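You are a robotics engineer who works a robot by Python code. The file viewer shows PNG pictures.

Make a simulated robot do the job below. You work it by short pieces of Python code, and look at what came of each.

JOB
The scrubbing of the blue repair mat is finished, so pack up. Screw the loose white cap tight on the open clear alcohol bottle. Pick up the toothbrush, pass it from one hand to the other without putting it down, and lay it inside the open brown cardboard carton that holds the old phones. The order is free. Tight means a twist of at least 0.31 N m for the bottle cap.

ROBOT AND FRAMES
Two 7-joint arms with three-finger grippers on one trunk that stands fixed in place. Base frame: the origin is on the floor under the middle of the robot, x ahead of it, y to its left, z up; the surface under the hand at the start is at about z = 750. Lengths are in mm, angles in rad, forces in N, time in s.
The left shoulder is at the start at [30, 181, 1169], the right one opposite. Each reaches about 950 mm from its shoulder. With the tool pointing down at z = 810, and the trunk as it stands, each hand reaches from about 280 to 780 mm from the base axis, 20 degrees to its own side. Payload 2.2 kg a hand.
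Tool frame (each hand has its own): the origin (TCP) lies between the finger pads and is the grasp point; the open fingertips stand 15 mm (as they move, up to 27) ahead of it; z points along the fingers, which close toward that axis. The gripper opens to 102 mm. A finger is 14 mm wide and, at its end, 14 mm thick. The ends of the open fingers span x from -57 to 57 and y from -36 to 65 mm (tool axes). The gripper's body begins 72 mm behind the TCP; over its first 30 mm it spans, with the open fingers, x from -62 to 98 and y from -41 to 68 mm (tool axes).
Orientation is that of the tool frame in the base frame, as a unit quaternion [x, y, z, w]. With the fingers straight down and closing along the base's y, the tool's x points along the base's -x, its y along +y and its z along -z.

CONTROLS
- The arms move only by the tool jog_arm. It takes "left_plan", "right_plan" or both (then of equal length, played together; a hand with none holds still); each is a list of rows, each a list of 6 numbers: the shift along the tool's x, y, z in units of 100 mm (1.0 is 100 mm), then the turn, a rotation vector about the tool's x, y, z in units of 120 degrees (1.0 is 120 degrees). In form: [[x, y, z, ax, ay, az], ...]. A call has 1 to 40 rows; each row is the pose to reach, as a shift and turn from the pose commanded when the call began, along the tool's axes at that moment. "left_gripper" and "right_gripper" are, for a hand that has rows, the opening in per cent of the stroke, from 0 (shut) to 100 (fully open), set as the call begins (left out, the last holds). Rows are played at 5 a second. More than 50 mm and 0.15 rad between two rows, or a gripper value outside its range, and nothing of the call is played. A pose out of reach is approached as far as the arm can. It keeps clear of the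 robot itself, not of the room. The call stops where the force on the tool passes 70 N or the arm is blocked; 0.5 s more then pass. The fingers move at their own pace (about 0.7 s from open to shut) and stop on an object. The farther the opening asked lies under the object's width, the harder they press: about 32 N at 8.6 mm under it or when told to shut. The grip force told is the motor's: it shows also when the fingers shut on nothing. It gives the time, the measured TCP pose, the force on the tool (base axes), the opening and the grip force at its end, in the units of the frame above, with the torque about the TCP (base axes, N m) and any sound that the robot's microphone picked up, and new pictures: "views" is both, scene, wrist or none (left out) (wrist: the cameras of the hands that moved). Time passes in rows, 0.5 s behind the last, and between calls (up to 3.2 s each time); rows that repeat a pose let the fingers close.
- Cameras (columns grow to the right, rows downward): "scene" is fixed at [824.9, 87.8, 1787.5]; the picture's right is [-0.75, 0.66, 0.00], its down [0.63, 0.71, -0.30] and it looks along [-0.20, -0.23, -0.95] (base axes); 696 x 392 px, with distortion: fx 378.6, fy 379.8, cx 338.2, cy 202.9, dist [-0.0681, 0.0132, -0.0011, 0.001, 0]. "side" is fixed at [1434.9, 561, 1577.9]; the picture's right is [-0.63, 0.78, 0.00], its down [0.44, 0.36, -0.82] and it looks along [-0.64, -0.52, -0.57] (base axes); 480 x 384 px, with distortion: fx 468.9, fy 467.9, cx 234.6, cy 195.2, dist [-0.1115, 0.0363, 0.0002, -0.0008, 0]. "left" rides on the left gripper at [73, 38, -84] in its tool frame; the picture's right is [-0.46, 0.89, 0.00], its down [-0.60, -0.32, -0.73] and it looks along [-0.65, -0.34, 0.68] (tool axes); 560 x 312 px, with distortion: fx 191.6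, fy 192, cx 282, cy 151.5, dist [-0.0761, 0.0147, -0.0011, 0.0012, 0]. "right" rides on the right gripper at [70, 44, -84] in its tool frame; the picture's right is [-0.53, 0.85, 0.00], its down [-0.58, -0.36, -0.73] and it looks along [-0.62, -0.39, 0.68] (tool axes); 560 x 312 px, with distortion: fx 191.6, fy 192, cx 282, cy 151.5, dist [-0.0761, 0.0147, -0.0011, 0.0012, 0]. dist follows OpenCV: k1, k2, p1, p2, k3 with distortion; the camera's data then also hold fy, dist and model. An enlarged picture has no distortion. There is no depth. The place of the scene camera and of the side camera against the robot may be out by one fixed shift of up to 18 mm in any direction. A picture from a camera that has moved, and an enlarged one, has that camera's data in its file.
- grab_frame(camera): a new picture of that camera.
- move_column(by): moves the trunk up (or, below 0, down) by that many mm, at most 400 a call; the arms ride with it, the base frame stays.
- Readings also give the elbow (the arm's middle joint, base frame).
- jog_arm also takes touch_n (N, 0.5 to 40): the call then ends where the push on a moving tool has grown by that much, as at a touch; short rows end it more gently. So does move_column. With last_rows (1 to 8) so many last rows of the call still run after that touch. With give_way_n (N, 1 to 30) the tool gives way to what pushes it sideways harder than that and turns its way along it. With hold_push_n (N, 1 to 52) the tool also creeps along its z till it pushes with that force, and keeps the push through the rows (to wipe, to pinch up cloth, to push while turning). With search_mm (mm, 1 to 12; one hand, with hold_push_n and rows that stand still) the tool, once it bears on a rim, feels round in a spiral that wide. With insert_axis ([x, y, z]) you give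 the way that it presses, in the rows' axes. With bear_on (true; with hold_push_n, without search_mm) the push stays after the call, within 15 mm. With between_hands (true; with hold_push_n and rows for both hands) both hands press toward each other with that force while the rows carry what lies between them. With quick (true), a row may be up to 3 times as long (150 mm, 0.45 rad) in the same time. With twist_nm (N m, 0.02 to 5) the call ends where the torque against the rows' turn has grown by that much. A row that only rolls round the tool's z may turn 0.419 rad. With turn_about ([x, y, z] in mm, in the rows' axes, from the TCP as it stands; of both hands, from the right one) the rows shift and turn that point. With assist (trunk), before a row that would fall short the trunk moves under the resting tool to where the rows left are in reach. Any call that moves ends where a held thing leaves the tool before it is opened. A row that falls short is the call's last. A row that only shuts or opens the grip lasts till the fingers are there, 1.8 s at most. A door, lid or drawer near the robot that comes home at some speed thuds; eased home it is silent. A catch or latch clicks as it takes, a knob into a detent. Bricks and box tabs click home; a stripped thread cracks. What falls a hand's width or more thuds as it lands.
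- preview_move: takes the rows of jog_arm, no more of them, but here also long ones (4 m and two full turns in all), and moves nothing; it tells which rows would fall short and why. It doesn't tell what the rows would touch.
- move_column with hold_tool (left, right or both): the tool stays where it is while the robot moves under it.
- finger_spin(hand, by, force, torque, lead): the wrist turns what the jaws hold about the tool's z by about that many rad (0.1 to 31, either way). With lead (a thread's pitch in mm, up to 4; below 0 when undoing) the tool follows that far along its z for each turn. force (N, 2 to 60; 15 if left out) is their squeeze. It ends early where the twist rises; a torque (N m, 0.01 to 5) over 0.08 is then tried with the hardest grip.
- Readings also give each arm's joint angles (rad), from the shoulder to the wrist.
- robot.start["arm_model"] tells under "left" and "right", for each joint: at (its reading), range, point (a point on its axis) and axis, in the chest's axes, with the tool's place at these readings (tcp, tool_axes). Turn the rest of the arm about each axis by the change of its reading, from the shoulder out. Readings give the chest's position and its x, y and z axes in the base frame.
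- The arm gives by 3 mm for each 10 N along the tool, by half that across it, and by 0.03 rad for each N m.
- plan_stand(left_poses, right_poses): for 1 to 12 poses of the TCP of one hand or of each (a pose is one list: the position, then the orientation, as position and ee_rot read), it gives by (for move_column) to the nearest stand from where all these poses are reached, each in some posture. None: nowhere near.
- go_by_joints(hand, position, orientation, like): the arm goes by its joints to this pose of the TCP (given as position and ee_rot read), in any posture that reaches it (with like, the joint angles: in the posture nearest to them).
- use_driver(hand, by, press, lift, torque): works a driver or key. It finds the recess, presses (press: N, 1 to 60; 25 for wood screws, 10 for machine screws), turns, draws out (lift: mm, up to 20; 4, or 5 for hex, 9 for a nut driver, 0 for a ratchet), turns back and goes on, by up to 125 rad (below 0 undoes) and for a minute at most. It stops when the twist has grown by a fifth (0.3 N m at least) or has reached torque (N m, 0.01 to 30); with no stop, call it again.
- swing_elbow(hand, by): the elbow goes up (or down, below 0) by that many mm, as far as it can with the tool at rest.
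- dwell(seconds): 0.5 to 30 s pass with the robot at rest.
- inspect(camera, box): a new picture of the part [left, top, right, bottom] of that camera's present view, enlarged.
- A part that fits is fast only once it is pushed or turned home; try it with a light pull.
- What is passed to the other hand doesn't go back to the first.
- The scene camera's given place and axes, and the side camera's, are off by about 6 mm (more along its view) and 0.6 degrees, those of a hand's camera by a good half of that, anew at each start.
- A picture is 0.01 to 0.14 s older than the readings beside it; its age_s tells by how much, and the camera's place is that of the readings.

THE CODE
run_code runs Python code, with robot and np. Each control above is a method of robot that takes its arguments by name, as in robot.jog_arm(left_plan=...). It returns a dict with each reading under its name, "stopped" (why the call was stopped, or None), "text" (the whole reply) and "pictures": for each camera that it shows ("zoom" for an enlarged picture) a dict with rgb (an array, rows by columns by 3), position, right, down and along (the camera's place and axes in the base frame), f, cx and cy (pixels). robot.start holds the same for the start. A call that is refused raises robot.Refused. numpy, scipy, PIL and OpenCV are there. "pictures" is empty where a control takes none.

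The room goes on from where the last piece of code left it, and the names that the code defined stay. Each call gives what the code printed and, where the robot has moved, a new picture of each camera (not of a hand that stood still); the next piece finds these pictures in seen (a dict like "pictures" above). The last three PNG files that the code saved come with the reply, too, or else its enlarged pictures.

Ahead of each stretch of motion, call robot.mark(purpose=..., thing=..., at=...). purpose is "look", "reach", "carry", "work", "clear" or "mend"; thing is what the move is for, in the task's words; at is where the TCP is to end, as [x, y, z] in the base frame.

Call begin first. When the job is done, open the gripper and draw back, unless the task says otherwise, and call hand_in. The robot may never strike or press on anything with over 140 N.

Request:
begin()

```text
The code runs in /workdir/runs/start0.
time_s: 0.0
left_position: [577.5, 154.8, 1069.5]
left_ee_rot: [0.0, 1.0, 0.0, -0.001]
left_ft_force: [0.7, -0.7, -0.1]
left_wrist_torque: [0.0, -0.03, -0.01]
left_finger_gap: 99.9
left_finger_force: 0.1
left_joint angles: [-0.129, 0.513, 0.195, 1.468, -0.403, 1.047, 0.346]
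left_elbow: [269.4, 248.1, 1445.1]
right_position: [508.3, -337.8, 1147.1]
right_ee_rot: [0.0, 1.0, 0.001, 0.0]
right_ft_force: [1.0, 0.2, -0.1]
right_wrist_torque: [0.02, -0.02, -0.02]
right_finger_gap: 99.7
right_finger_force: 0.1
right_joint angles: [0.155, 0.204, 0.188, 1.555, -0.377, 1.162, -0.01]
right_elbow: [173.0, -318.6, 1482.0]
trunk travel left (down, up): [-253.0, 287.0]
chest position: [3.4, -1.3, 1166.9]
chest axes: [[1.0, 0.0002, -0.0032], [-0.0002, 1.0, 0.0005], [0.0032, -0.0005, 1.0]]
at 0 s; pictures: scene, right, left, side
```

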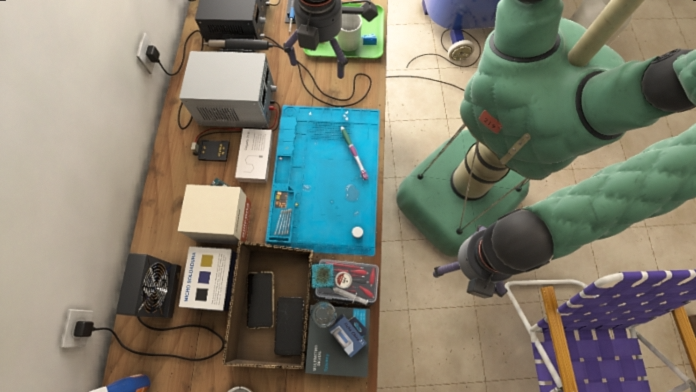

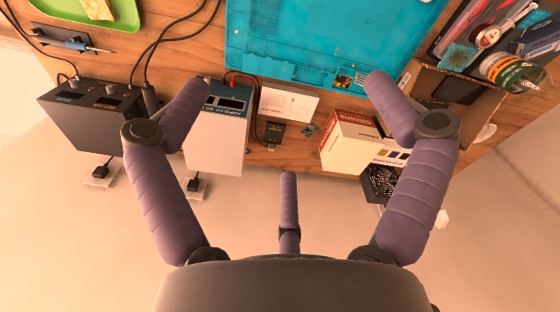

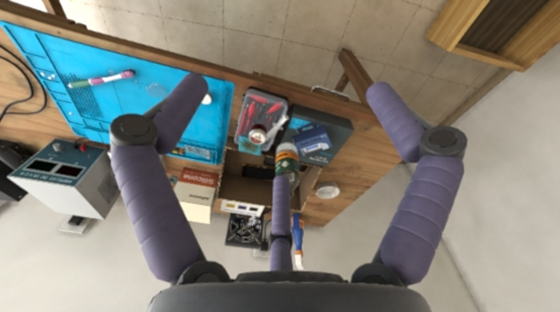

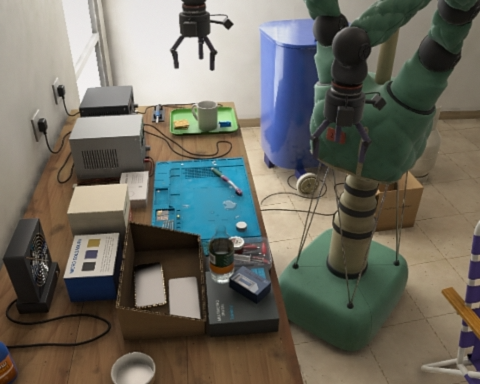

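```python
print(robot.start.keys())
for k,v in robot.start['pictures'].items():
    print(k,{a:(b if a!='rgb' else b.shape) for a,b in v.items()})
print(robot.start['arm_model'])
r1=robot.inspect(camera='scene',box=[240,90,420,270])
r2=robot.inspect(camera='scene',box=[215,220,400,390])
r3=robot.inspect(camera='side',box=[130,140,290,350])
for r in (r1,r2,r3):
    print({a:(b if a!='rgb' else b.shape) for a,b in r['pictures']['zoom'].items()})
```

```text
dict_keys(['stopped', 'text', 'time_s', 'left_position', 'left_ee_rot', 'left_ft_force', 'left_wrist_torque', 'left_finger_gap', 'left_finger_force', 'left_joint angles', 'left_elbow', 'right_position', 'right_ee_rot', 'right_ft_force', 'right_wrist_torque', 'right_finger_gap', 'right_finger_force', 'right_joint angles', 'right_elbow', 'trunk travel left (down, up)', 'chest position', 'chest axes', 'pictures', 'arm_model'])
scene {'position': array([ 824.9,   87.8, 1787.5]), 'right': array([-0.7487,  0.6629,  0.    ]), 'down': array([ 0.6317,  0.7135, -0.303 ]), 'along': array([-0.2009, -0.2269, -0.953 ]), 'f': 378.6, 'cx': 338.2, 'cy': 202.9, 'fy': 379.8, 'dist': array([-0.0681,  0.0132, -0.0011,  0.001 ,  0.    ]), 'model': 'radial', 'age_s': 0.038, 'rgb': (392, 696, 3)}
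right {'position': array([ 439.1, -292.7, 1230.7]), 'right': array([0.5339, 0.8456, 0.0009]), 'down': array([ 0.5782, -0.3658,  0.7292]), 'along': array([ 0.6169, -0.3888, -0.6843]), 'f': 191.6, 'cx': 282.0, 'cy': 151.5, 'fy': 192.0, 'dist': array([-0.0761,  0.0147, -0.0011,  0.0012,  0.    ]), 'model': 'radial', 'age_s': 0.053, 'rgb': (312, 560, 3)}
left {'position': array([ 504.3,  193.8, 1154. ]), 'right': array([ 4.660e-01,  8.848e-01, -3.000e-04]), 'down': array([ 0.6047, -0.3183,  0.7301]), 'along': array([ 0.6458, -0.3403, -0.6834]), 'f': 191.6, 'cx': 282.0, 'cy': 151.5, 'fy': 192.0, 'dist': array([-0.0761,  0.0147, -0.0011,  0.0012,  0.    ]), 'model': 'radial', 'age_s': 0.022, 'rgb': (312, 560, 3)}
side {'position': array([1434.9,  561. , 1577.9]), 'right': array([-0.6307,  0.776 ,  0.    ]), 'down': array([ 0.4407,  0.3582, -0.8231]), 'along': array([-0.6388, -0.5192, -0.5679]), 'f': 468.9, 'cx': 234.6, 'cy': 195.2, 'fy': 467.9, 'dist': array([-0.1115,  0.0363,  0.0002, -0.0008,  0.    ]), 'model': 'radial', 'age_s': 0.046, 'rgb': (384, 480, 3)}
{'left': {'at': [-0.12828, 0.5126, 0.19478, 1.46782, -0.40369, 1.0479, 0.3461], 'range': [[-2.25147, 2.25147], [-1.46608, 2.05949], [-0.45379, 1.65806], [0.03491, 2.56563], [-2.86234, 2.86234], [-2.00713, 2.00713], [-3.00197, 3.00197]], 'point': [[26.7, 124.4, -156.0], [26.2, 181.9, 1.3], [116.8, 226.9, 158.9], [265.7, 249.2, 276.4], [377.5, 224.8, 252.1], [569.7, 155.7, 135.8], [570.0, 155.7, 65.8]], 'axis': [[-0.003, 0.3434, 0.9392], [0.1291, 0.9315, -0.3402], [0.1291, 0.9315, -0.3402], [0.1291, 0.9315, -0.3402], [-0.8178, 0.294, 0.4948], [0.3391, 0.9408, 0.0013], [-0.0054, 0.0005, 1.0]], 'slides': [False, False, False, False, False, False, False], 'tcp': [570.9, 155.6, -92.7], 'tool_axes': [[-1.0, -0.0001, -0.0054],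 [-0.0001, 1.0, -0.0005], [0.0054, -0.0005, -1.0]]}, 'right': {'at': [0.15499, 0.2049, 0.18762, 1.55439, -0.37751, 1.16309, -0.00995], 'range': [[-2.25147, 2.25147], [-1.46608, 2.05949], [-0.45379, 1.65806], [0.03491, 2.56563], [-2.86234, 2.86234], [-2.00713, 2.00713], [-3.00197, 3.00197]], 'point': [[26.7, -123.3, -155.9], [26.2, -180.6, 1.5], [63.3, -248.9, 171.8], [168.3, -318.6, 315.4], [283.8, -333.7, 304.6], [500.1, -335.8, 212.6], [500.4, -335.9, 142.6]], 'axis': [[0.003, 0.3424, -0.9396], [0.1532, 0.9283, 0.3388], [0.1532, 0.9283, 0.3388], [0.1532, 0.9283, 0.3388], [0.9202, -0.009, -0.3914], [0.0096, 1.0, -0.0004], [0.0055, -0.0005, -1.0]], 'slides': [False, False, False, False, False, False, False], 'tcp': [501.3, -335.9, -15.9], 'tool_axes': [[-1.0, -0.0003, -0.0055], [-0.0003, 1.0, -0.0005], [0.0055, -0.0005, -1.0]]}}
{'position': array([ 824.9,   87.8, 1787.5]), 'right': array([-0.7487,  0.6629,  0.    ]), 'down': array([ 0.6317,  0.7135, -0.303 ]), 'along': array([-0.2009, -0.2269, -0.953 ]), 'f': 814.3, 'cx': 366.1, 'cy': 244.3, 'age_s': 0.038, 'rgb': (390, 696, 3)}
{'position': array([ 824.9,   87.8, 1787.5]), 'right': array([-0.7487,  0.6629,  0.    ]), 'down': array([ 0.6317,  0.7135, -0.303 ]), 'along': array([-0.2009, -0.2269, -0.953 ]), 'f': 845.7, 'cx': 419.0, 'cy': -38.2, 'age_s': 0.038, 'rgb': (390, 696, 3)}
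{'position': array([1434.9,  561. , 1577.9]), 'right': array([-0.6307,  0.776 ,  0.    ]), 'down': array([ 0.4407,  0.3582, -0.8231]), 'along': array([-0.6388, -0.5192, -0.5679]), 'f': 843.4, 'cx': 285.0, 'cy': 100.1, 'age_s': 0.046, 'rgb': (384, 480, 3)}
at 0 s; pictures: 002_zoom.png, 003_zoom.png, 004_zoom.png
```

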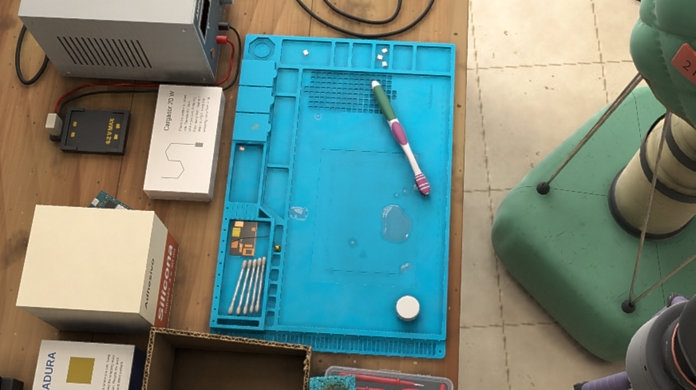

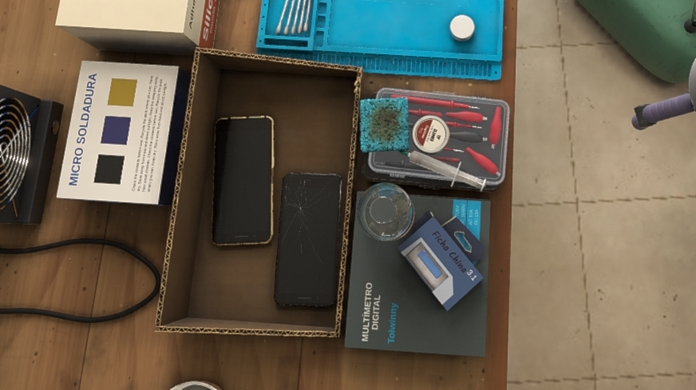

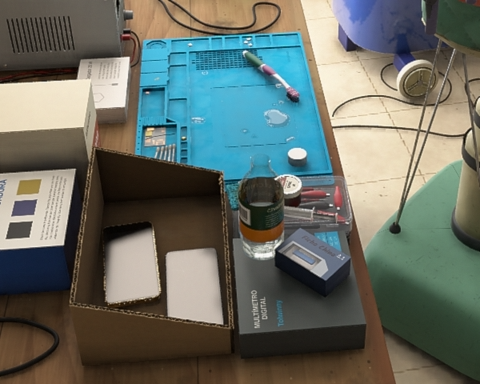

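```python
from PIL import Image
import cv2
from scipy.spatial.transform import Rotation as R
Z={}
def zoom(name,cam,box,save=True):
    r=robot.inspect(camera=cam,box=box)
    p=r['pictures']['zoom']; Z[name]=p
    if save: Image.fromarray(p['rgb']).save(name+'.png')
    print(name,p['f'],p['cx'],p['cy'],p['rgb'].shape)
    return p
def ray(p,u,v):
    if 'dist' in p and p['dist'] is not None:
        K=np.array([[p['f'],0,p['cx']],[0,p.get('fy',p['f']),p['cy']],[0,0,1]])
        x,y=cv2.undistortPoints(np.array([[[u,v]]],float),K,np.array(p['dist'],float))[0,0]
    else:
        x=(u-p['cx'])/p['f']; y=(v-p['cy'])/p.get('fy',p['f'])
    d=np.array(p['along'])+x*np.array(p['right'])+y*np.array(p['down'])
    return np.array(p['position'],float),d/np.linalg.norm(d)
def atz(p,u,v,z):
    o,d=ray(p,u,v); return o+d*(z-o[2])/d[2]
def tri(*obs):
    A=np.zeros((3,3));b=np.zeros(3);rs=[]
    for p,u,v in obs:
        o,d=ray(p,u,v);M=np.eye(3)-np.outer(d,d);A+=M;b+=M@o;rs.append((o,M))
    X=np.linalg.solve(A,b)
    return X.round(1),[round(float(np.linalg.norm(M@(X-o))),1) for o,M in rs]
def proj(p,X):
    d=np.array(X,float)-p['position'];z=d@p['along'];x=d@p['right']/z;y=d@p['down']/z
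    if 'dist' in p:
        k1,k2,p1,p2,k3=p['dist'];r2=x*x+y*y;s=1+k1*r2+k2*r2*r2
        x,y=x*s+2*p1*x*y+p2*(r2+2*x*x),y*s+p1*(r2+2*y*y)+2*p2*x*y
    return np.array([p['cx']+p['f']*x,p['cy']+p.get('fy',p['f'])*y])
zoom('sb','scene',[270,282,386,348])
zoom('db','side',[180,222,260,286])
zoom('lb','left',[240,130,340,190])
```

```text
sb 2183.2 408.2 -456.3 (390, 696, 3)
db 2785.8 327.3 -159.9 (384, 480, 3)
lb 989.5 238.1 111.2 (312, 560, 3)
at 0 s; pictures: sb.png, db.png, lb.png
```

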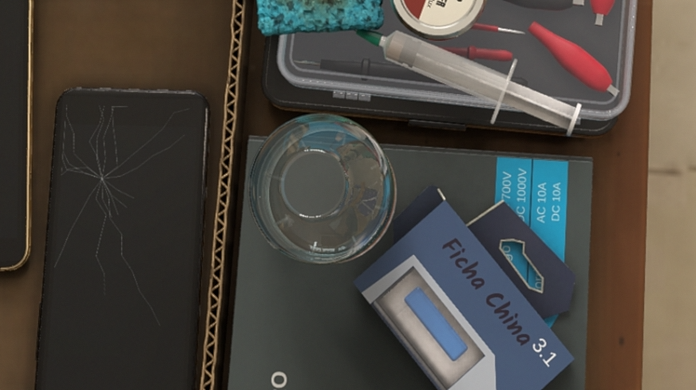

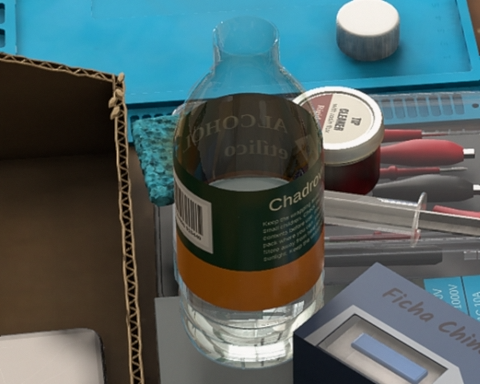

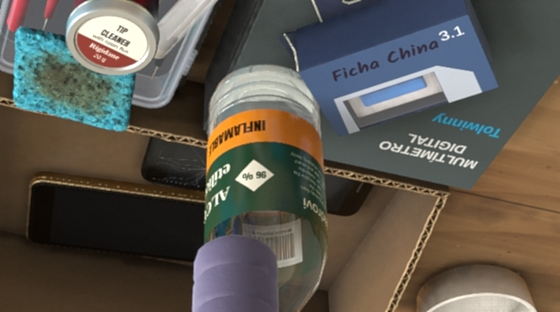

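```python
zoom('st','scene',[300,118,416,184])
zoom('dt','side',[185,150,265,214])
zoom('lt','left',[55,50,150,104])
```

```text
st 2226.9 231.0 500.0 (390, 696, 3)
dt 2804.7 297.5 271.3 (384, 480, 3)
lt 941.1 1236.2 550.9 (312, 560, 3)
at 0 s; pictures: st.png, dt.png, lt.png
```

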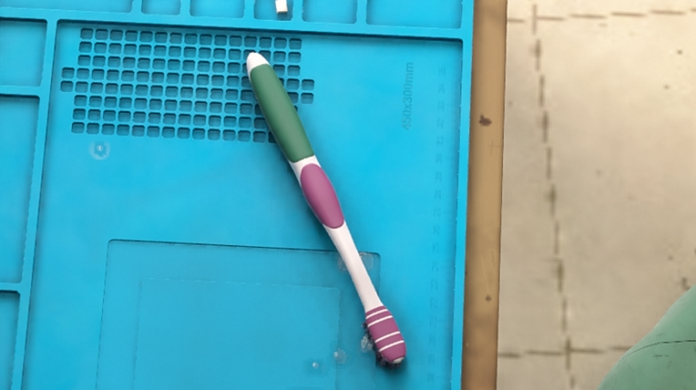

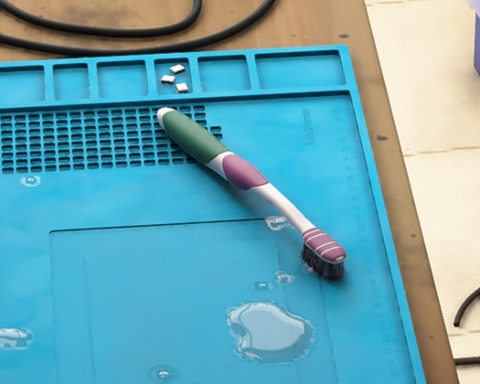

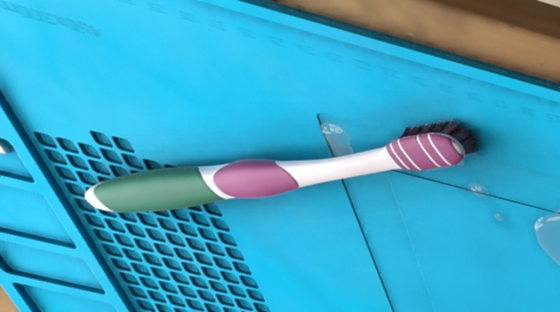

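```python
zoom('sc','scene',[290,215,406,281])
zoom('dc','side',[195,205,275,269])
zoom('rb','right',[460,35,555,100])
```

```text
sc 2226.9 290.0 -71.2 (390, 696, 3)
dc 2793.4 237.3 -58.5 (384, 480, 3)
rb 820.0 -768.5 544.8 (312, 560, 3)
at 0 s; pictures: sc.png, dc.png, rb.png
```

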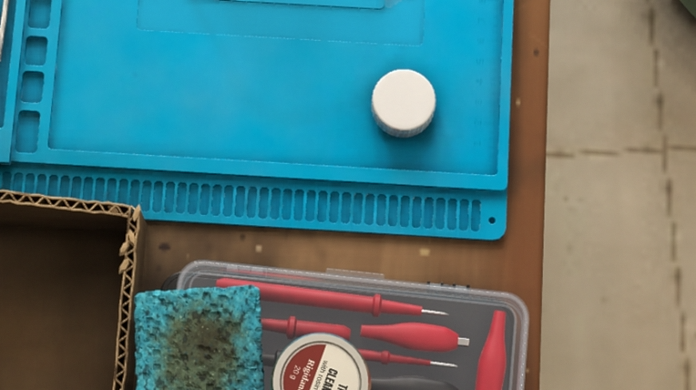

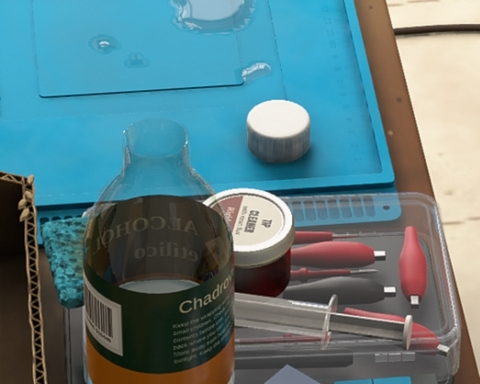

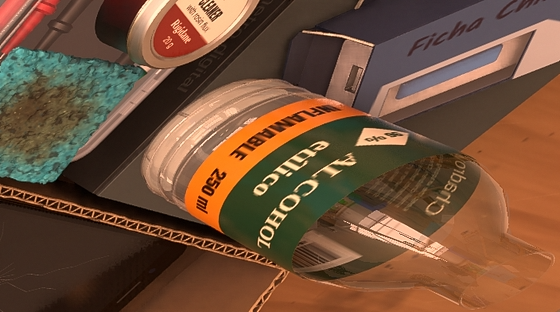

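```python
print('tail',tri((Z['st'],253,54),(Z['dt'],160,110),(Z['lt'],86,197)), tri((Z['st'],253,54),(Z['dt'],160,110)))
print('head',tri((Z['st'],399,362),(Z['dt'],341,260),(Z['lt'],463,148)), tri((Z['st'],399,362),(Z['dt'],341,260)))
print('cap',tri((Z['sc'],404,99),(Z['dc'],278,118)))
print('mouth',tri((Z['sb'],315,184),(Z['db'],247,35),(Z['dc'],156,138)))
zoom('r1','right',[215,0,335,100])
zoom('r2','right',[320,0,460,100])
zoom('l2','left',[130,70,290,200])
```

```text
tail (array([ 444.2, -333.8,  765.9]), [6.2, 6.9, 1.1]) (array([ 446.4, -332.3,  768.2]), [6.5, 6.5])
head (array([ 506.9, -157.1,  776.5]), [6.3, 6.1, 1.8]) (array([ 507.8, -156.2,  776.5]), [6.1, 6.1])
cap (array([631.3, -60. , 778.5]), [6.1, 6.1])
mouth (array([842.1,  45.9, 950.9]), [6.4, 3.1, 3.4])
r1 554.6 302.1 461.1 (312, 560, 3)
r2 529.1 -40.8 454.7 (312, 560, 3)
l2 434.8 454.2 195.5 (312, 560, 3)
at 0 s; pictures: r1.png, r2.png, l2.png
```

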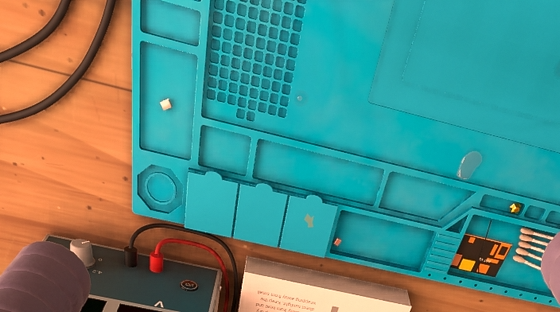

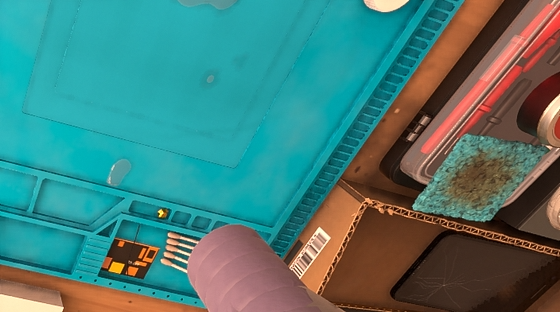

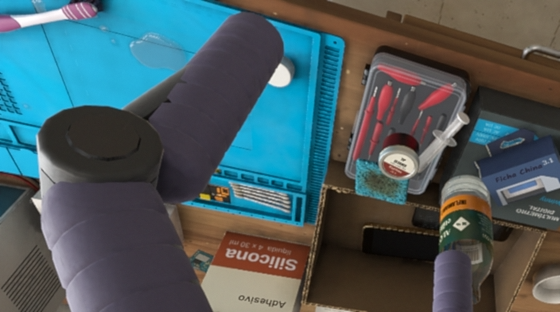

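```python
zoom('s1','scene',[250,100,366,166])
zoom('d1','side',[140,150,220,214])
zoom('l1','left',[0,20,130,150])
```

```text
s1 2215.1 526.6 604.8 (390, 696, 3)
d1 2793.4 566.5 271.3 (384, 480, 3)
l1 415.5 705.8 313.9 (312, 560, 3)
at 0 s; pictures: s1.png, d1.png, l1.png
```

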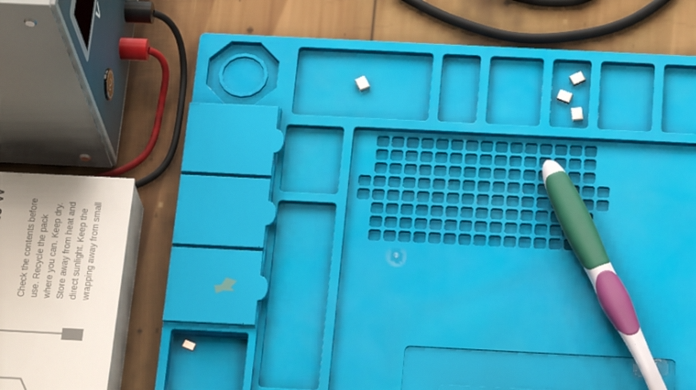

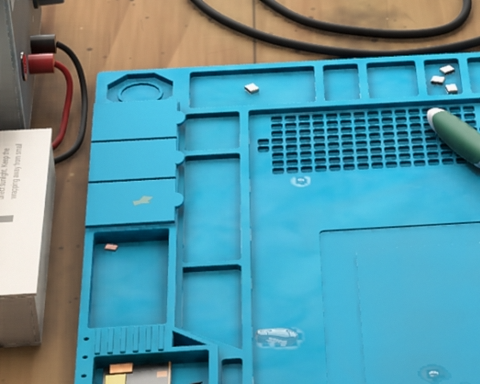

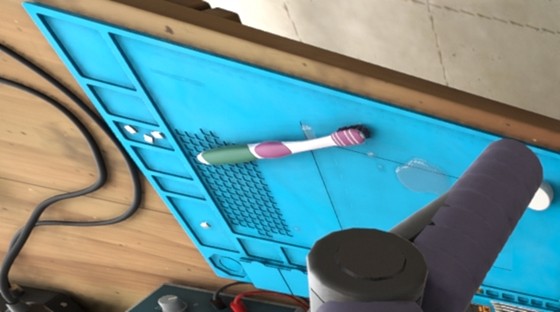

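```python
zoom('s2','scene',[255,165,371,231])
zoom('d2','side',[125,190,205,254])
zoom('l3','left',[215,80,325,142])
```

```text
s2 2232.8 497.6 223.3 (390, 696, 3)
d2 2786.6 655.7 31.0 (384, 480, 3)
l3 946.0 341.3 358.7 (312, 560, 3)
at 0 s; pictures: s2.png, d2.png, l3.png
```

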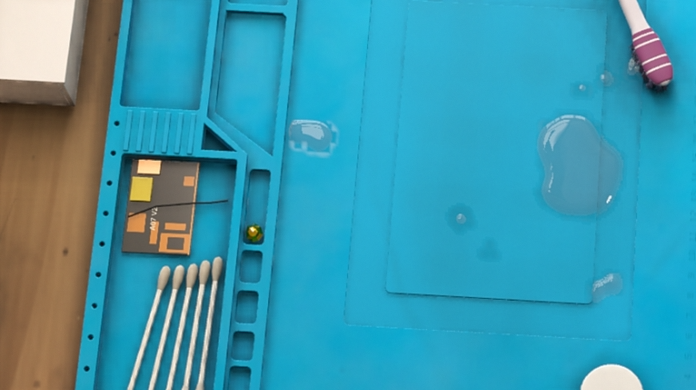

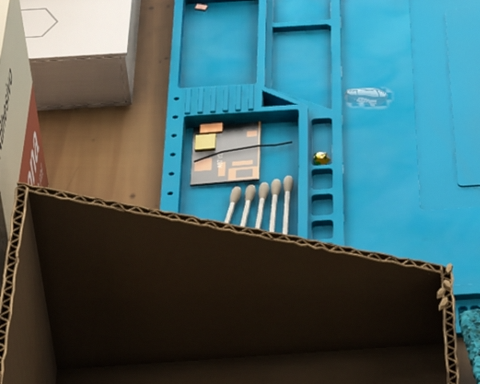

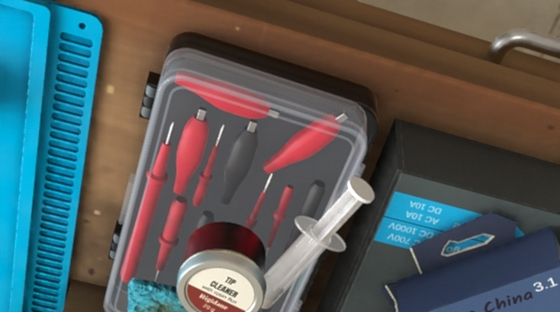

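```python
zoom('sg','scene',[255,5,391,82])
zoom('dg','side',[150,0,250,80])
zoom('dgl','side',[285,75,405,171])
```

```text
sg 1843.4 424.2 979.6 (390, 696, 3)
dg 2148.6 401.7 916.5 (384, 480, 3)
dgl 1816.8 -195.7 477.6 (384, 480, 3)
at 0 s; pictures: sg.png, dg.png, dgl.png
```

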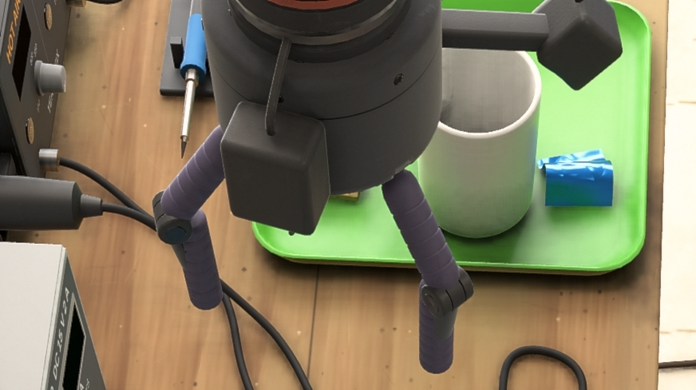

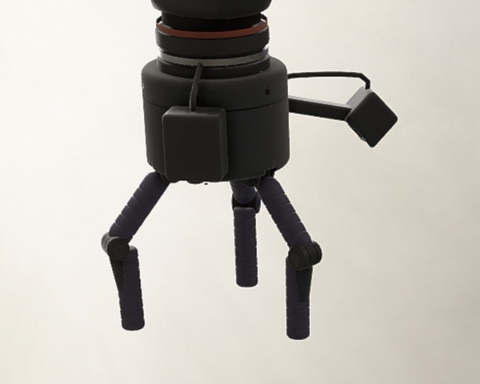

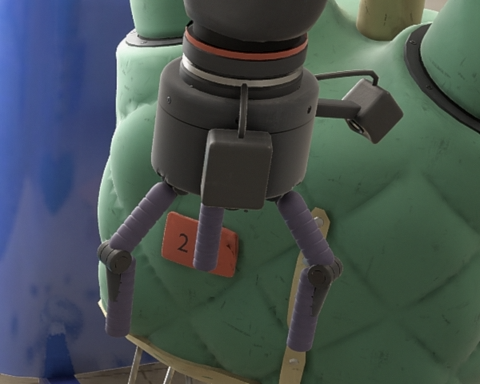

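```python
from scipy.optimize import least_squares
camof=lambda n:{'s':'scene','d':'side','l':'left','r':'right'}[n[0]]
pts={
'chip':[('s1',362.5,83),('d1',251.5,88),('l1',205,225),('r1',166.5,104)],
'cu':[('s1',189,345),('d1',111,246),('r1',338,242)],
'scrap':[('s1',225,285),('d1',142,201),('r1',309,220)],
'ring':[('s1',243,75),('d1',140.5,93),('r1',159,187),('l1',229,265)],
'A':[('s1',577,78),('d1',447,69),('l1',130,129)],
'B':[('s1',564.5,96),('d1',437.5,79),('l1',148,138)],
'C':[('s1',577,114),('d1',452,88),('l1',157,134)],
'ball':[('s2',254,233),('d2',322,157),('r1',515,208),('r2',162,213)],
'hole':[('sc',492,220),('l3',83,26),('dc',383,209)],
'syr':[('sb',574,119),('l3',360,190),('dc',408,333)],
'tail':[('st',253,54),('dt',160,110),('lt',86,197)],
'head':[('st',399,362),('dt',341,260),('lt',463,148)],
'cart1':[('sc',136,211),('d2',447,271),('r2',367,202),('l2',325,187)],
'mm':[('sb',592,158),('l3',398,168)],
'ficha':[('sb',438,187),('lb',283,35),('db',376,264),('rb',302,32)],
'crack':[('sb',101,177),('r2',473,297)],
'cap':[('sc',404,99),('dc',278,118)],
}
S=robot.start
def toolpt(h,v,S=S): return np.array(S[h+'_position'])+R.from_quat(S[h+'_ee_rot']).apply(v)
fin=[np.array([57*np.cos(a),57*np.sin(a),15]) for a in np.radians([90,210,330])]
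for h,n in (('right','sg'),('right','dg'),('left','dgl')):
    print(n,[proj(Z[n],toolpt(h,f)).round(0) for f in fin])
```

```text
sg [array([407., 348.]), array([186., 286.]), array([362., 159.])]
dg [array([286., 342.]), array([126., 333.]), array([237., 291.])]
dgl [array([282., 350.]), array([106., 336.]), array([191., 272.])]
at 0 s; pictures: none, as the robot has not moved
```

```python
known=[('sg',435,364,toolpt('right',fin[0])),('sg',206,299,toolpt('right',fin[1])),
('dg',298,334,toolpt('right',fin[0])),('dg',132,325,toolpt('right',fin[1])),('dg',246,282,toolpt('right',fin[2])),
('dgl',298,344,toolpt('left',fin[0])),('dgl',117,330,toolpt('left',fin[1])),('dgl',205,265,toolpt('left',fin[2]))]
cams=['scene','side','left','right']
CAM={n:camof(n) for n in Z}
def corr(p,cam,th):
    i=cams.index(cam);t=th[6*i:6*i+3];w=th[6*i+3:6*i+6]
    M=np.array([p['right'],p['down'],p['along']],float).T
    q=dict(p);M2=M@R.from_rotvec(w).as_matrix()
    q['position']=np.array(p['position'])+M@t+(th[24:27] if i<2 else 0)
    q['right'],q['down'],q['along']=M2.T
    return q
def BA():
    global TH,PX
    names=list(pts)
    X0=np.array([tri(*[(Z[n],u,v) for n,u,v in pts[k]])[0] for k in names])
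    def res(x,show=False):
        th=x[:27];X=x[27:].reshape(-1,3);r=[]
        C={n:corr(Z[n],camof(n),th) for n in set([o[0] for k in names for o in pts[k]]+[o[0] for o in known])}
        for k,Xk in zip(names,X):
            e=[proj(C[n],Xk)-[u,v] for n,u,v in pts[k]]
            if show: print(k,Xk.round(1),[tuple(a.round(1).tolist()) for a in e])
            r+=list(np.ravel(e)/1.2)
        for n,u,v,Xk in known:
            e=proj(C[n],Xk)-[u,v]
            if show: print(n,e.round(1))
            r+=list(e/2.0)
        for i in range(4):
            s=(4,0.007) if i<2 else (2.2,0.004)
            r+=list(th[6*i:6*i+3]/s[0]/np.array([1,1,1.5]))+list(th[6*i+3:6*i+6]/s[1])
        r+=list(th[24:27]/9)
        return np.array(r)
    sol=least_squares(res,np.r_[np.zeros(27),X0.ravel()],loss='soft_l1',x_scale='jac')
    res(sol.x,True);TH=sol.x[:27];PX=dict(zip(names,sol.x[27:].reshape(-1,3)))
    print(TH[:24].reshape(4,6).round(4),TH[24:])
BA()
def C(n): return corr(Z[n],camof(n),TH)
def T(*obs): return tri(*[(C(n),u,v) for n,u,v in obs])
print('mouth',T(('sb',315,184),('db',247,35),('dc',156,138)))
```

```text
chip [ 483.1 -450.1  752.3] [(-0.1, 0.6), (-0.2, -0.2), (-0.3, 0.3), (-0.3, -0.5)]
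cu [ 645.3 -394.1  752.5] [(0.0, 0.1), (-0.1, -0.1), (-0.0, -0.2)]
scrap [ 612.2 -404.4  759.6] [(0.1, 0.3), (0.0, -0.1), (-0.3, 0.1)]
ring [ 525.6 -496.8  751.1] [(0.7, -0.7), (-0.4, -0.1), (0.5, 0.4), (0.7, -0.7)]
A [ 397.1 -377.1  752.5] [(0.1, 0.2), (-0.2, 0.1), (-0.3, 0.1)]
B [ 409.1 -373.7  752.5] [(0.0, -0.1), (0.2, 0.3), (-0.1, 0.4)]
C [ 411.2 -361.3  752.2] [(0.4, 0.1), (-0.4, 0.2), (-0.4, 0.3)]
ball [ 700.2 -251.9  753.2] [(0.4, -0.4), (-0.2, 0.3), (0.0, 0.0), (0.3, 0.3)]
hole [634.2 -10.6 749.3] [(-2.0, 0.2), (-0.4, -0.0), (2.1, -0.0)]
syr [739.9  76.8 799.7] [(-0.7, 0.2), (0.4, -0.9), (-0.1, -0.7)]
tail [ 441.6 -350.1  755.8] [(-0.4, -1.7), (1.5, 0.0), (0.6, 0.1)]
head [ 505.  -172.8  764.5] [(-0.4, 0.8), (0.0, -0.1), (-0.4, -0.2)]
cart1 [ 757.8 -114.5  791.6] [(-0.9, 2.2), (0.7, -2.4), (-2.3, -0.3), (0.5, -2.0)]
mm [744.1  94.2 789.4] [(0.1, 0.1), (-0.2, 0.0)]
ficha [800.3  59.8 799.2] [(4.8, -1.6), (-0.3, 1.6), (-3.8, 29.6), (0.6, -0.3)]
crack [907.5 -40.  799.8] [(0.9, 0.2), (-0.7, 5.4)]
cap [628.1 -77.4 765.1] [(-0.4, -0.1), (0.4, 0.0)]
sg [-1.1 -2.9]
sg [2.7 0.1]
dg [-2.9 -0.6]
dg [ 1.3 -0.4]
dg [-1.4  1.1]
dgl [-0.8 -0.1]
dgl [2.4 0.1]
dgl [-0.9  1.1]
[[ 9.6280e-01 -1.8130e+00  5.6344e+00  3.6000e-03 -7.9000e-03  4.4000e-03]
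 [-1.7655e+00  7.1380e-01 -2.7113e+00  3.0000e-04  3.7000e-03  4.0000e-04]
 [-3.0061e+00 -4.1980e-01  3.7150e-01  1.7000e-03  2.0000e-03 -3.7000e-03]
 [-7.8112e+00  2.3342e+00 -1.5679e+00 -1.9000e-03 -1.4000e-03  1.9000e-03]] [ -0.41015684 -11.57735657  -8.15805118]
mouth (array([838.3,  29.9, 937.8]), [0.4, 0.2, 0.4])
at 0 s; pictures: none, as the robot has not moved
```

```python
zoom('s4','scene',[215,235,385,385])
zoom('d4','side',[110,215,215,345])
zoom('d5','side',[195,255,290,340])
```

```text
s4 956.5 447.5 -81.1 (390, 696, 3)
d4 1353.8 451.3 -57.5 (384, 480, 3)
d5 2073.4 204.2 -265.5 (384, 480, 3)
at 0 s; pictures: s4.png, d4.png, d5.png
```

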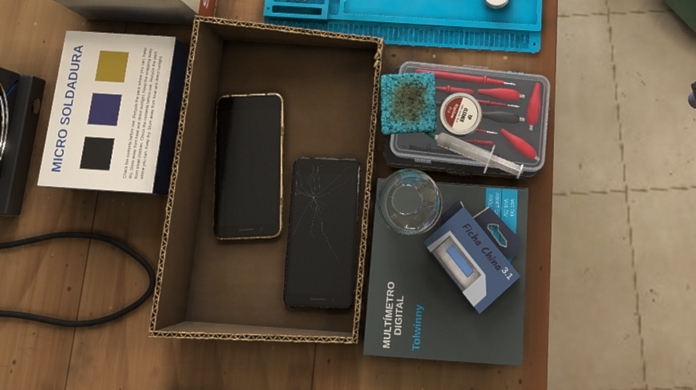

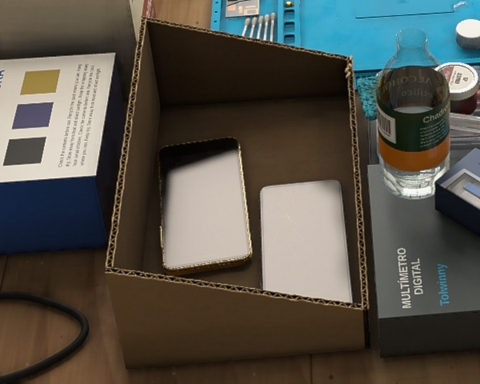

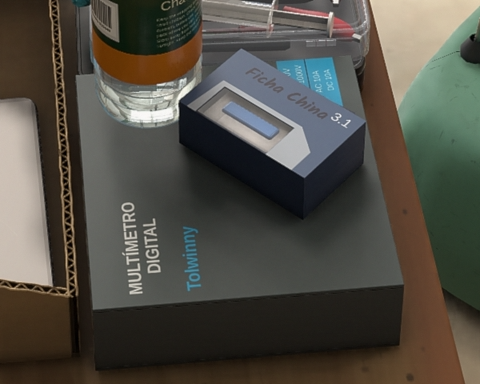

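```python
del pts['ficha'],pts['crack']
pts['cart2']=[('s4',195,17),('d4',143,19),('d2',22,187)]
pts['cart3']=[('s4',152,334),('d4',109,270)]
pts['cart4']=[('s4',356,341),('d4',365,307),('lb',443,196)]
pts['mm2']=[('s4',364,355),('d5',93,309),('lb',467,189)]
pts['mm3']=[('s4',522,364),('d5',403,313)]
pts['f1']=[('sb',444,201),('d5',242,48),('lb',299,72)]
pts['f2']=[('sb',353,283),('d5',179,116),('lb',336,138)]
pts['f3']=[('s4',481,315),('d5',304,179),('lb',498,96)]
pts['f4']=[('s4',521,279),('d5',366,118),('lb',468,19)]
BA()
print('mouth',T(('sb',315,184),('db',247,35),('dc',156,138)))
print('gold',T(('s4',217,96),('d4',160,146)),T(('s4',283,93),('d4',239,137)),T(('s4',281,237),('d4',252,256)),T(('s4',214,238),('d4',164,270)))
print('black',T(('s4',293,157),('d4',260,185)),T(('s4',360,158),('d4',341,180)))
# bottle sizes
def width(n,u1,u2,v,X):
    p=C(n);o,d1=ray(p,u1,v);o,d2=ray(p,u2,v);return np.arccos(d1@d2)*np.linalg.norm(np.array(X)-o)
print('cap dia',width('sc',372,436,99,PX['cap']),width('dc',247,310,120,PX['cap']))
print('neck',width('db',215,279,38,[838,30,938]),'body',width('db',174,324,160,[838,30,885]),width('sb',249,396,190,[838,30,890]))
for n in ['db','rb','lb','d5','sb']:
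    im=Z[n]['rgb'].copy()
    for z,r in ((937.8,12.5),(790,27),(900,28),(850,28)):
        P=np.array([proj(C(n),[838.3+r*np.cos(a),29.9+r*np.sin(a),z]) for a in np.linspace(0,2*np.pi,40)])
        cv2.polylines(im,[np.int32(P*16)],True,(255,0,0),1,cv2.LINE_AA,4)
    if n in('db','rb','sb'): Image.fromarray(im).resize((im.shape[1]*2,im.shape[0]*2),Image.LANCZOS).save('o_'+n+'.png')
```

```text
chip [ 483.5 -449.5  751.7] [(-0.4, 1.0), (-0.1, -0.3), (-0.4, 0.3), (-0.5, -0.7)]
cu [ 645.6 -394.3  751.6] [(-0.1, 0.1), (0.1, -0.0), (-0.1, 0.1)]
scrap [ 612.4 -404.4  758.8] [(-0.1, 0.4), (0.3, -0.1), (-0.5, 0.2)]
ring [ 525.9 -496.5  750.2] [(0.3, -0.4), (-0.2, -0.1), (0.4, 0.4), (0.4, -0.8)]
A [ 397.5 -376.4  751.7] [(-0.0, 0.2), (-0.1, -0.0), (-0.2, -0.1)]
B [ 409.5 -373.1  751.7] [(-0.1, -0.1), (0.2, 0.2), (-0.1, 0.2)]
C [ 411.6 -360.7  751.4] [(0.3, 0.2), (-0.3, 0.1), (-0.3, 0.1)]
ball [ 700.4 -252.6  752. ] [(0.5, -1.1), (-0.4, 0.6), (0.3, 0.1), (0.6, 0.4)]
hole [634.8 -10.3 748.6] [(-0.8, -0.2), (-0.3, 0.4), (2.3, 0.3)]
syr [740.8  76.8 799.1] [(0.5, -0.0), (0.0, 0.1), (-0.4, 0.1)]
tail [ 442.1 -349.6  755.1] [(-0.4, -1.6), (1.5, -0.1), (0.6, 0.0)]
head [ 505.5 -172.6  763.7] [(-0.1, 0.5), (-0.1, -0.0), (-0.3, -0.1)]
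cart1 [ 758.3 -115.4  790. ] [(-0.5, 1.3), (0.2, -1.0), (-0.6, -0.2), (-0.1, -2.2)]
mm [745.4  94.1 787.3] [(0.1, 0.4), (-0.5, 0.0)]
cap [629.1 -77.2 764.7] [(-0.0, -0.0), (0.0, 0.0)]
cart2 [ 881.6 -242.9  848.4] [(2.8, 0.2), (0.1, -0.6), (-0.6, 0.2)]
cart3 [1086.4  -39.4  850.9] [(0.3, 0.0), (-0.2, -0.0)]
cart4 [963.   86.5 792.3] [(-0.7, -0.1), (0.5, 0.0), (0.0, -0.0)]
mm2 [964.2 100.7 792.1] [(0.0, -1.1), (0.4, 0.6), (-0.1, 0.8)]
mm3 [860.2 208.  773.3] [(-0.8, -0.1), (0.4, -0.0)]
f1 [805.4  65.2 821.9] [(2.1, 0.1), (-0.4, 1.1), (-0.9, 1.1)]
f2 [856.3  63.6 814.3] [(-0.2, 0.3), (-1.5, -3.4), (1.0, -10.9)]
f3 [859.5 145.3 824.4] [(-2.2, 0.4), (-0.8, -1.5), (1.2, -2.5)]
f4 [807.7 146.6 824.4] [(-0.1, -2.4), (1.0, 0.8), (-0.1, 0.8)]
sg [-0.8 -3.2]
sg [2.5 0.2]
dg [-2.8 -0.6]
dg [ 1.5 -0.3]
dg [-1.5  0.8]
dgl [-1.2  0.1]
dgl [2.6 0.4]
dgl [-1.1  1.2]
[[ 1.3166e+00 -1.9378e+00  7.6728e+00  1.3000e-03 -7.4000e-03  6.9000e-03]
 [-2.3363e+00  4.4620e-01 -4.4743e+00 -2.2000e-03  5.2000e-03  1.3000e-03]
 [-2.6751e+00 -5.2100e-01  8.3920e-01  2.1000e-03  2.6000e-03 -3.5000e-03]
 [-3.1588e+00  1.0166e+00  7.6830e-01 -2.1000e-03 -9.4000e-03 -9.0000e-04]] [  0.13183329 -13.26115455  -5.55111815]
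mouth (array([839.3,  29.4, 938.1]), [0.0, 0.2, 0.3])
gold (array([ 922.9, -191.5,  758.5]), [1.1, 1.1]) (array([ 869.5, -148.5,  755.4]), [0.6, 0.6]) (array([961.5, -36.7, 759.9]), [0.1, 0.1]) (array([1013.3,  -81.7,  757.2]), [0.2, 0.2])
black (array([902.4, -89.1, 759.6]), [1.0, 1.0]) (array([851.9, -43. , 755. ]), [0.5, 0.5])
cap dia 29.705360463076847 29.370783085255578
neck 23.29995508789857 body 56.19632216073159 57.126309284482936
at 0 s; pictures: o_db.png, o_rb.png, o_sb.png
```

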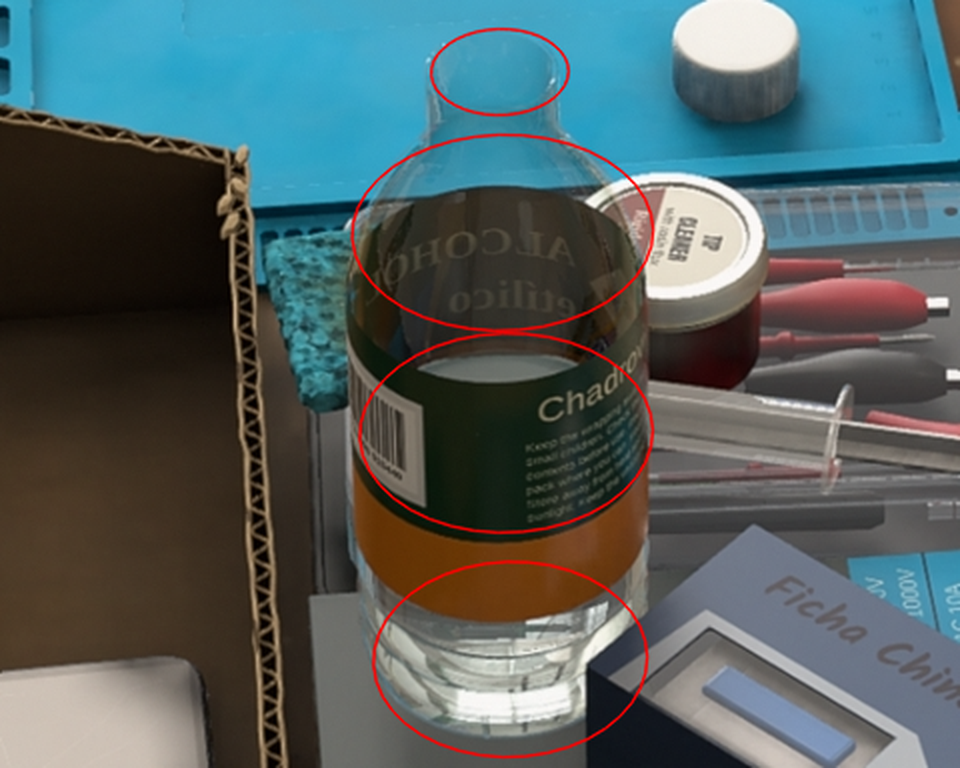

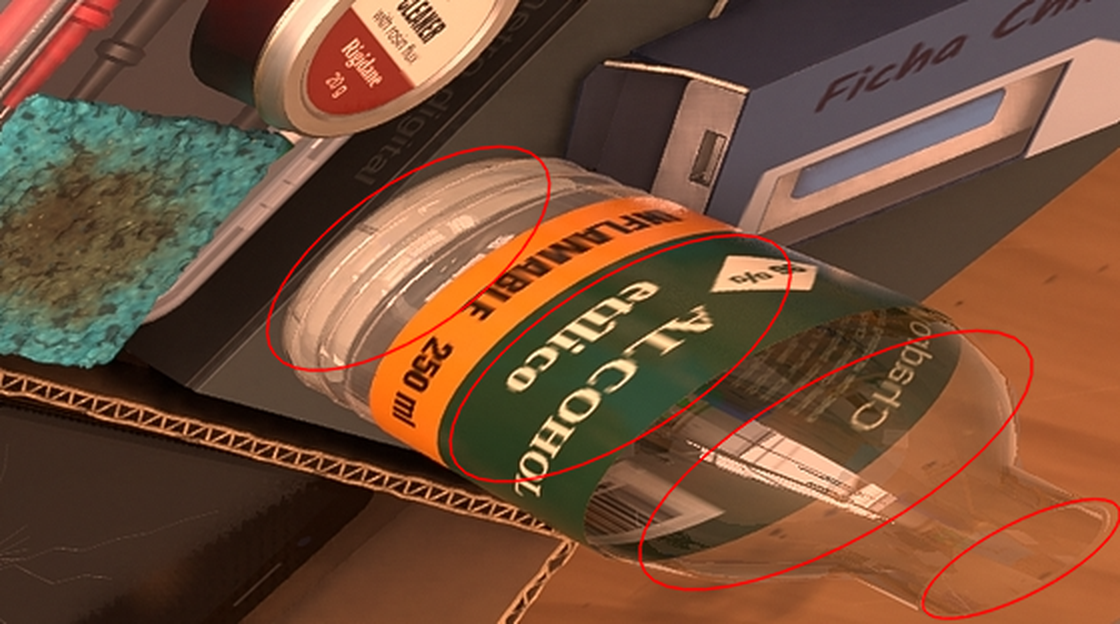

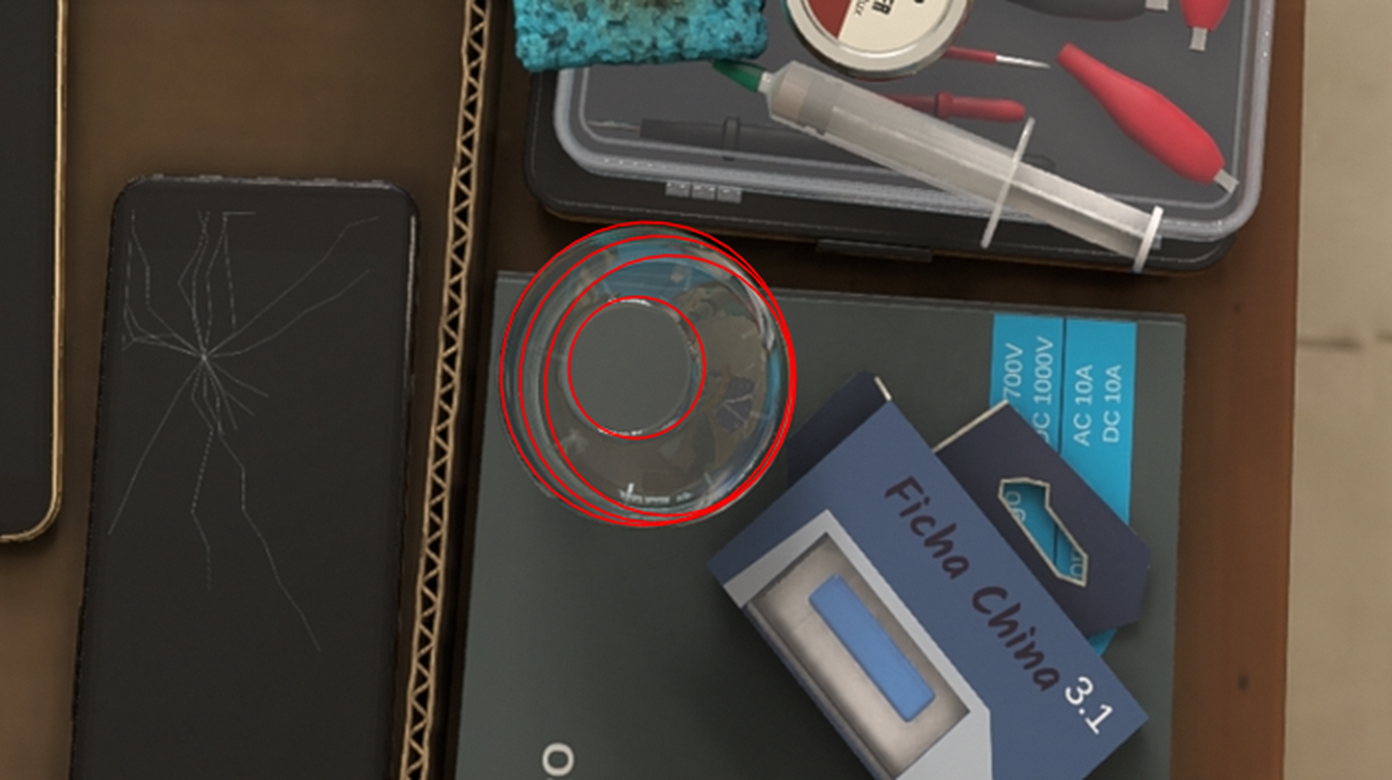

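```python
pts['f2']=[('sb',353,283),('d5',179,116)]
del pts['mm3']
import io,contextlib
with contextlib.redirect_stdout(io.StringIO()): BA()
print({k:v.round(1).tolist() for k,v in PX.items()})
print(TH[:24].reshape(4,6).round(4),TH[24:])
print('mouth',T(('sb',315,184),('db',247,37),('dc',156,140)))
def intool(h,X,S=S): return R.from_quat(S[h+'_ee_rot']).inv().apply(np.array(X)-S[h+'_position']).round(1)
print('knuckle',intool('right',T(('sg',447,292),('dg',304,254))[0]),intool('right',T(('sg',175,218),('dg',117,247))[0]))
print('base',intool('right',T(('sg',397,180),('dg',268,183))[0]))
print('tin',T(('s4',460,113),('dc',250,218)))
print('sponge',T(('sc',135,293),('db',134,122)), T(('sc',135,293),('r2',413,206)),T(('sc',261,287),('r2',465,134)),T(('s4',382,132),('lb',127,130)),T(('s4',435,130),('lb',135,55)))
print(robot.plan_stand(left_poses=[[840,29,935,0,1,0,0]])['text'])
print(robot.plan_stand(right_poses=[[840,29,935,0,1,0,0]])['text'])
zoom('rb2','right',[470,40,560,100])
zoom('db2','side',[190,228,255,288])
zoom('lf','left',[340,70,480,190])
```

```text
{'chip': [483.6, -449.2, 752.0], 'cu': [645.5, -394.0, 751.9], 'scrap': [612.4, -404.1, 759.1], 'ring': [525.9, -496.1, 750.6], 'A': [397.6, -376.2, 752.1], 'B': [409.5, -372.8, 752.1], 'C': [411.6, -360.4, 751.8], 'ball': [700.3, -252.3, 752.2], 'hole': [634.8, -10.2, 748.9], 'syr': [740.8, 77.0, 799.4], 'tail': [442.1, -349.4, 755.5], 'head': [505.5, -172.4, 764.1], 'cart1': [758.2, -115.2, 790.2], 'mm': [745.3, 94.3, 788.1], 'cap': [629.0, -77.0, 764.9], 'cart2': [881.6, -242.6, 848.5], 'cart3': [1086.4, -39.1, 851.0], 'cart4': [963.1, 86.7, 792.9], 'mm2': [964.3, 100.9, 792.5], 'f1': [805.4, 65.3, 822.2], 'f2': [855.9, 64.0, 811.9], 'f3': [859.6, 145.4, 824.7], 'f4': [807.8, 146.8, 824.8]}
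[[ 1.3740e+00 -2.1270e+00  6.8597e+00  1.3000e-03 -7.1000e-03  6.5000e-03]
 [-2.4111e+00  6.9070e-01 -4.4039e+00 -1.6000e-03  5.5000e-03  9.0000e-04]
 [-2.7945e+00 -3.9900e-01  2.9590e-01  1.6000e-03  3.0000e-03 -3.1000e-03]
 [-3.0738e+00  9.9290e-01  7.4980e-01 -2.1000e-03 -9.0000e-03 -1.0000e-03]] [  0.24067039 -13.33240953  -6.19402416]
mouth (array([839.2,  29.5, 937.1]), [0.1, 0.2, 0.3])
knuckle [  1.   64.2 -33.5] [-53.7 -34.  -31.7]
base [  2.   36.1 -68.8]
tin (array([748. ,  -1.4, 823.3]), [1.7, 1.7])
sponge (array([781.3, -86.2, 796.5]), [0.9, 0.9]) (array([780.8, -86.3, 793.1]), [1.5, 1.5]) (array([739. , -52.7, 793.8]), [0.4, 0.4]) (array([818.7, -41.1, 803.3]), [1.4, 1.4]) (array([777.2,  -8.8, 800.3]), [0.1, 0.1])
by: None
by: None
rb2 888.7 -896.4 565.6 (312, 560, 3)
db2 2973.4 317.2 -208.6 (384, 480, 3)
lf 462.2 -48.4 211.3 (312, 560, 3)
at 0 s; pictures: scene, side, rb2.png, db2.png, lf.png
```

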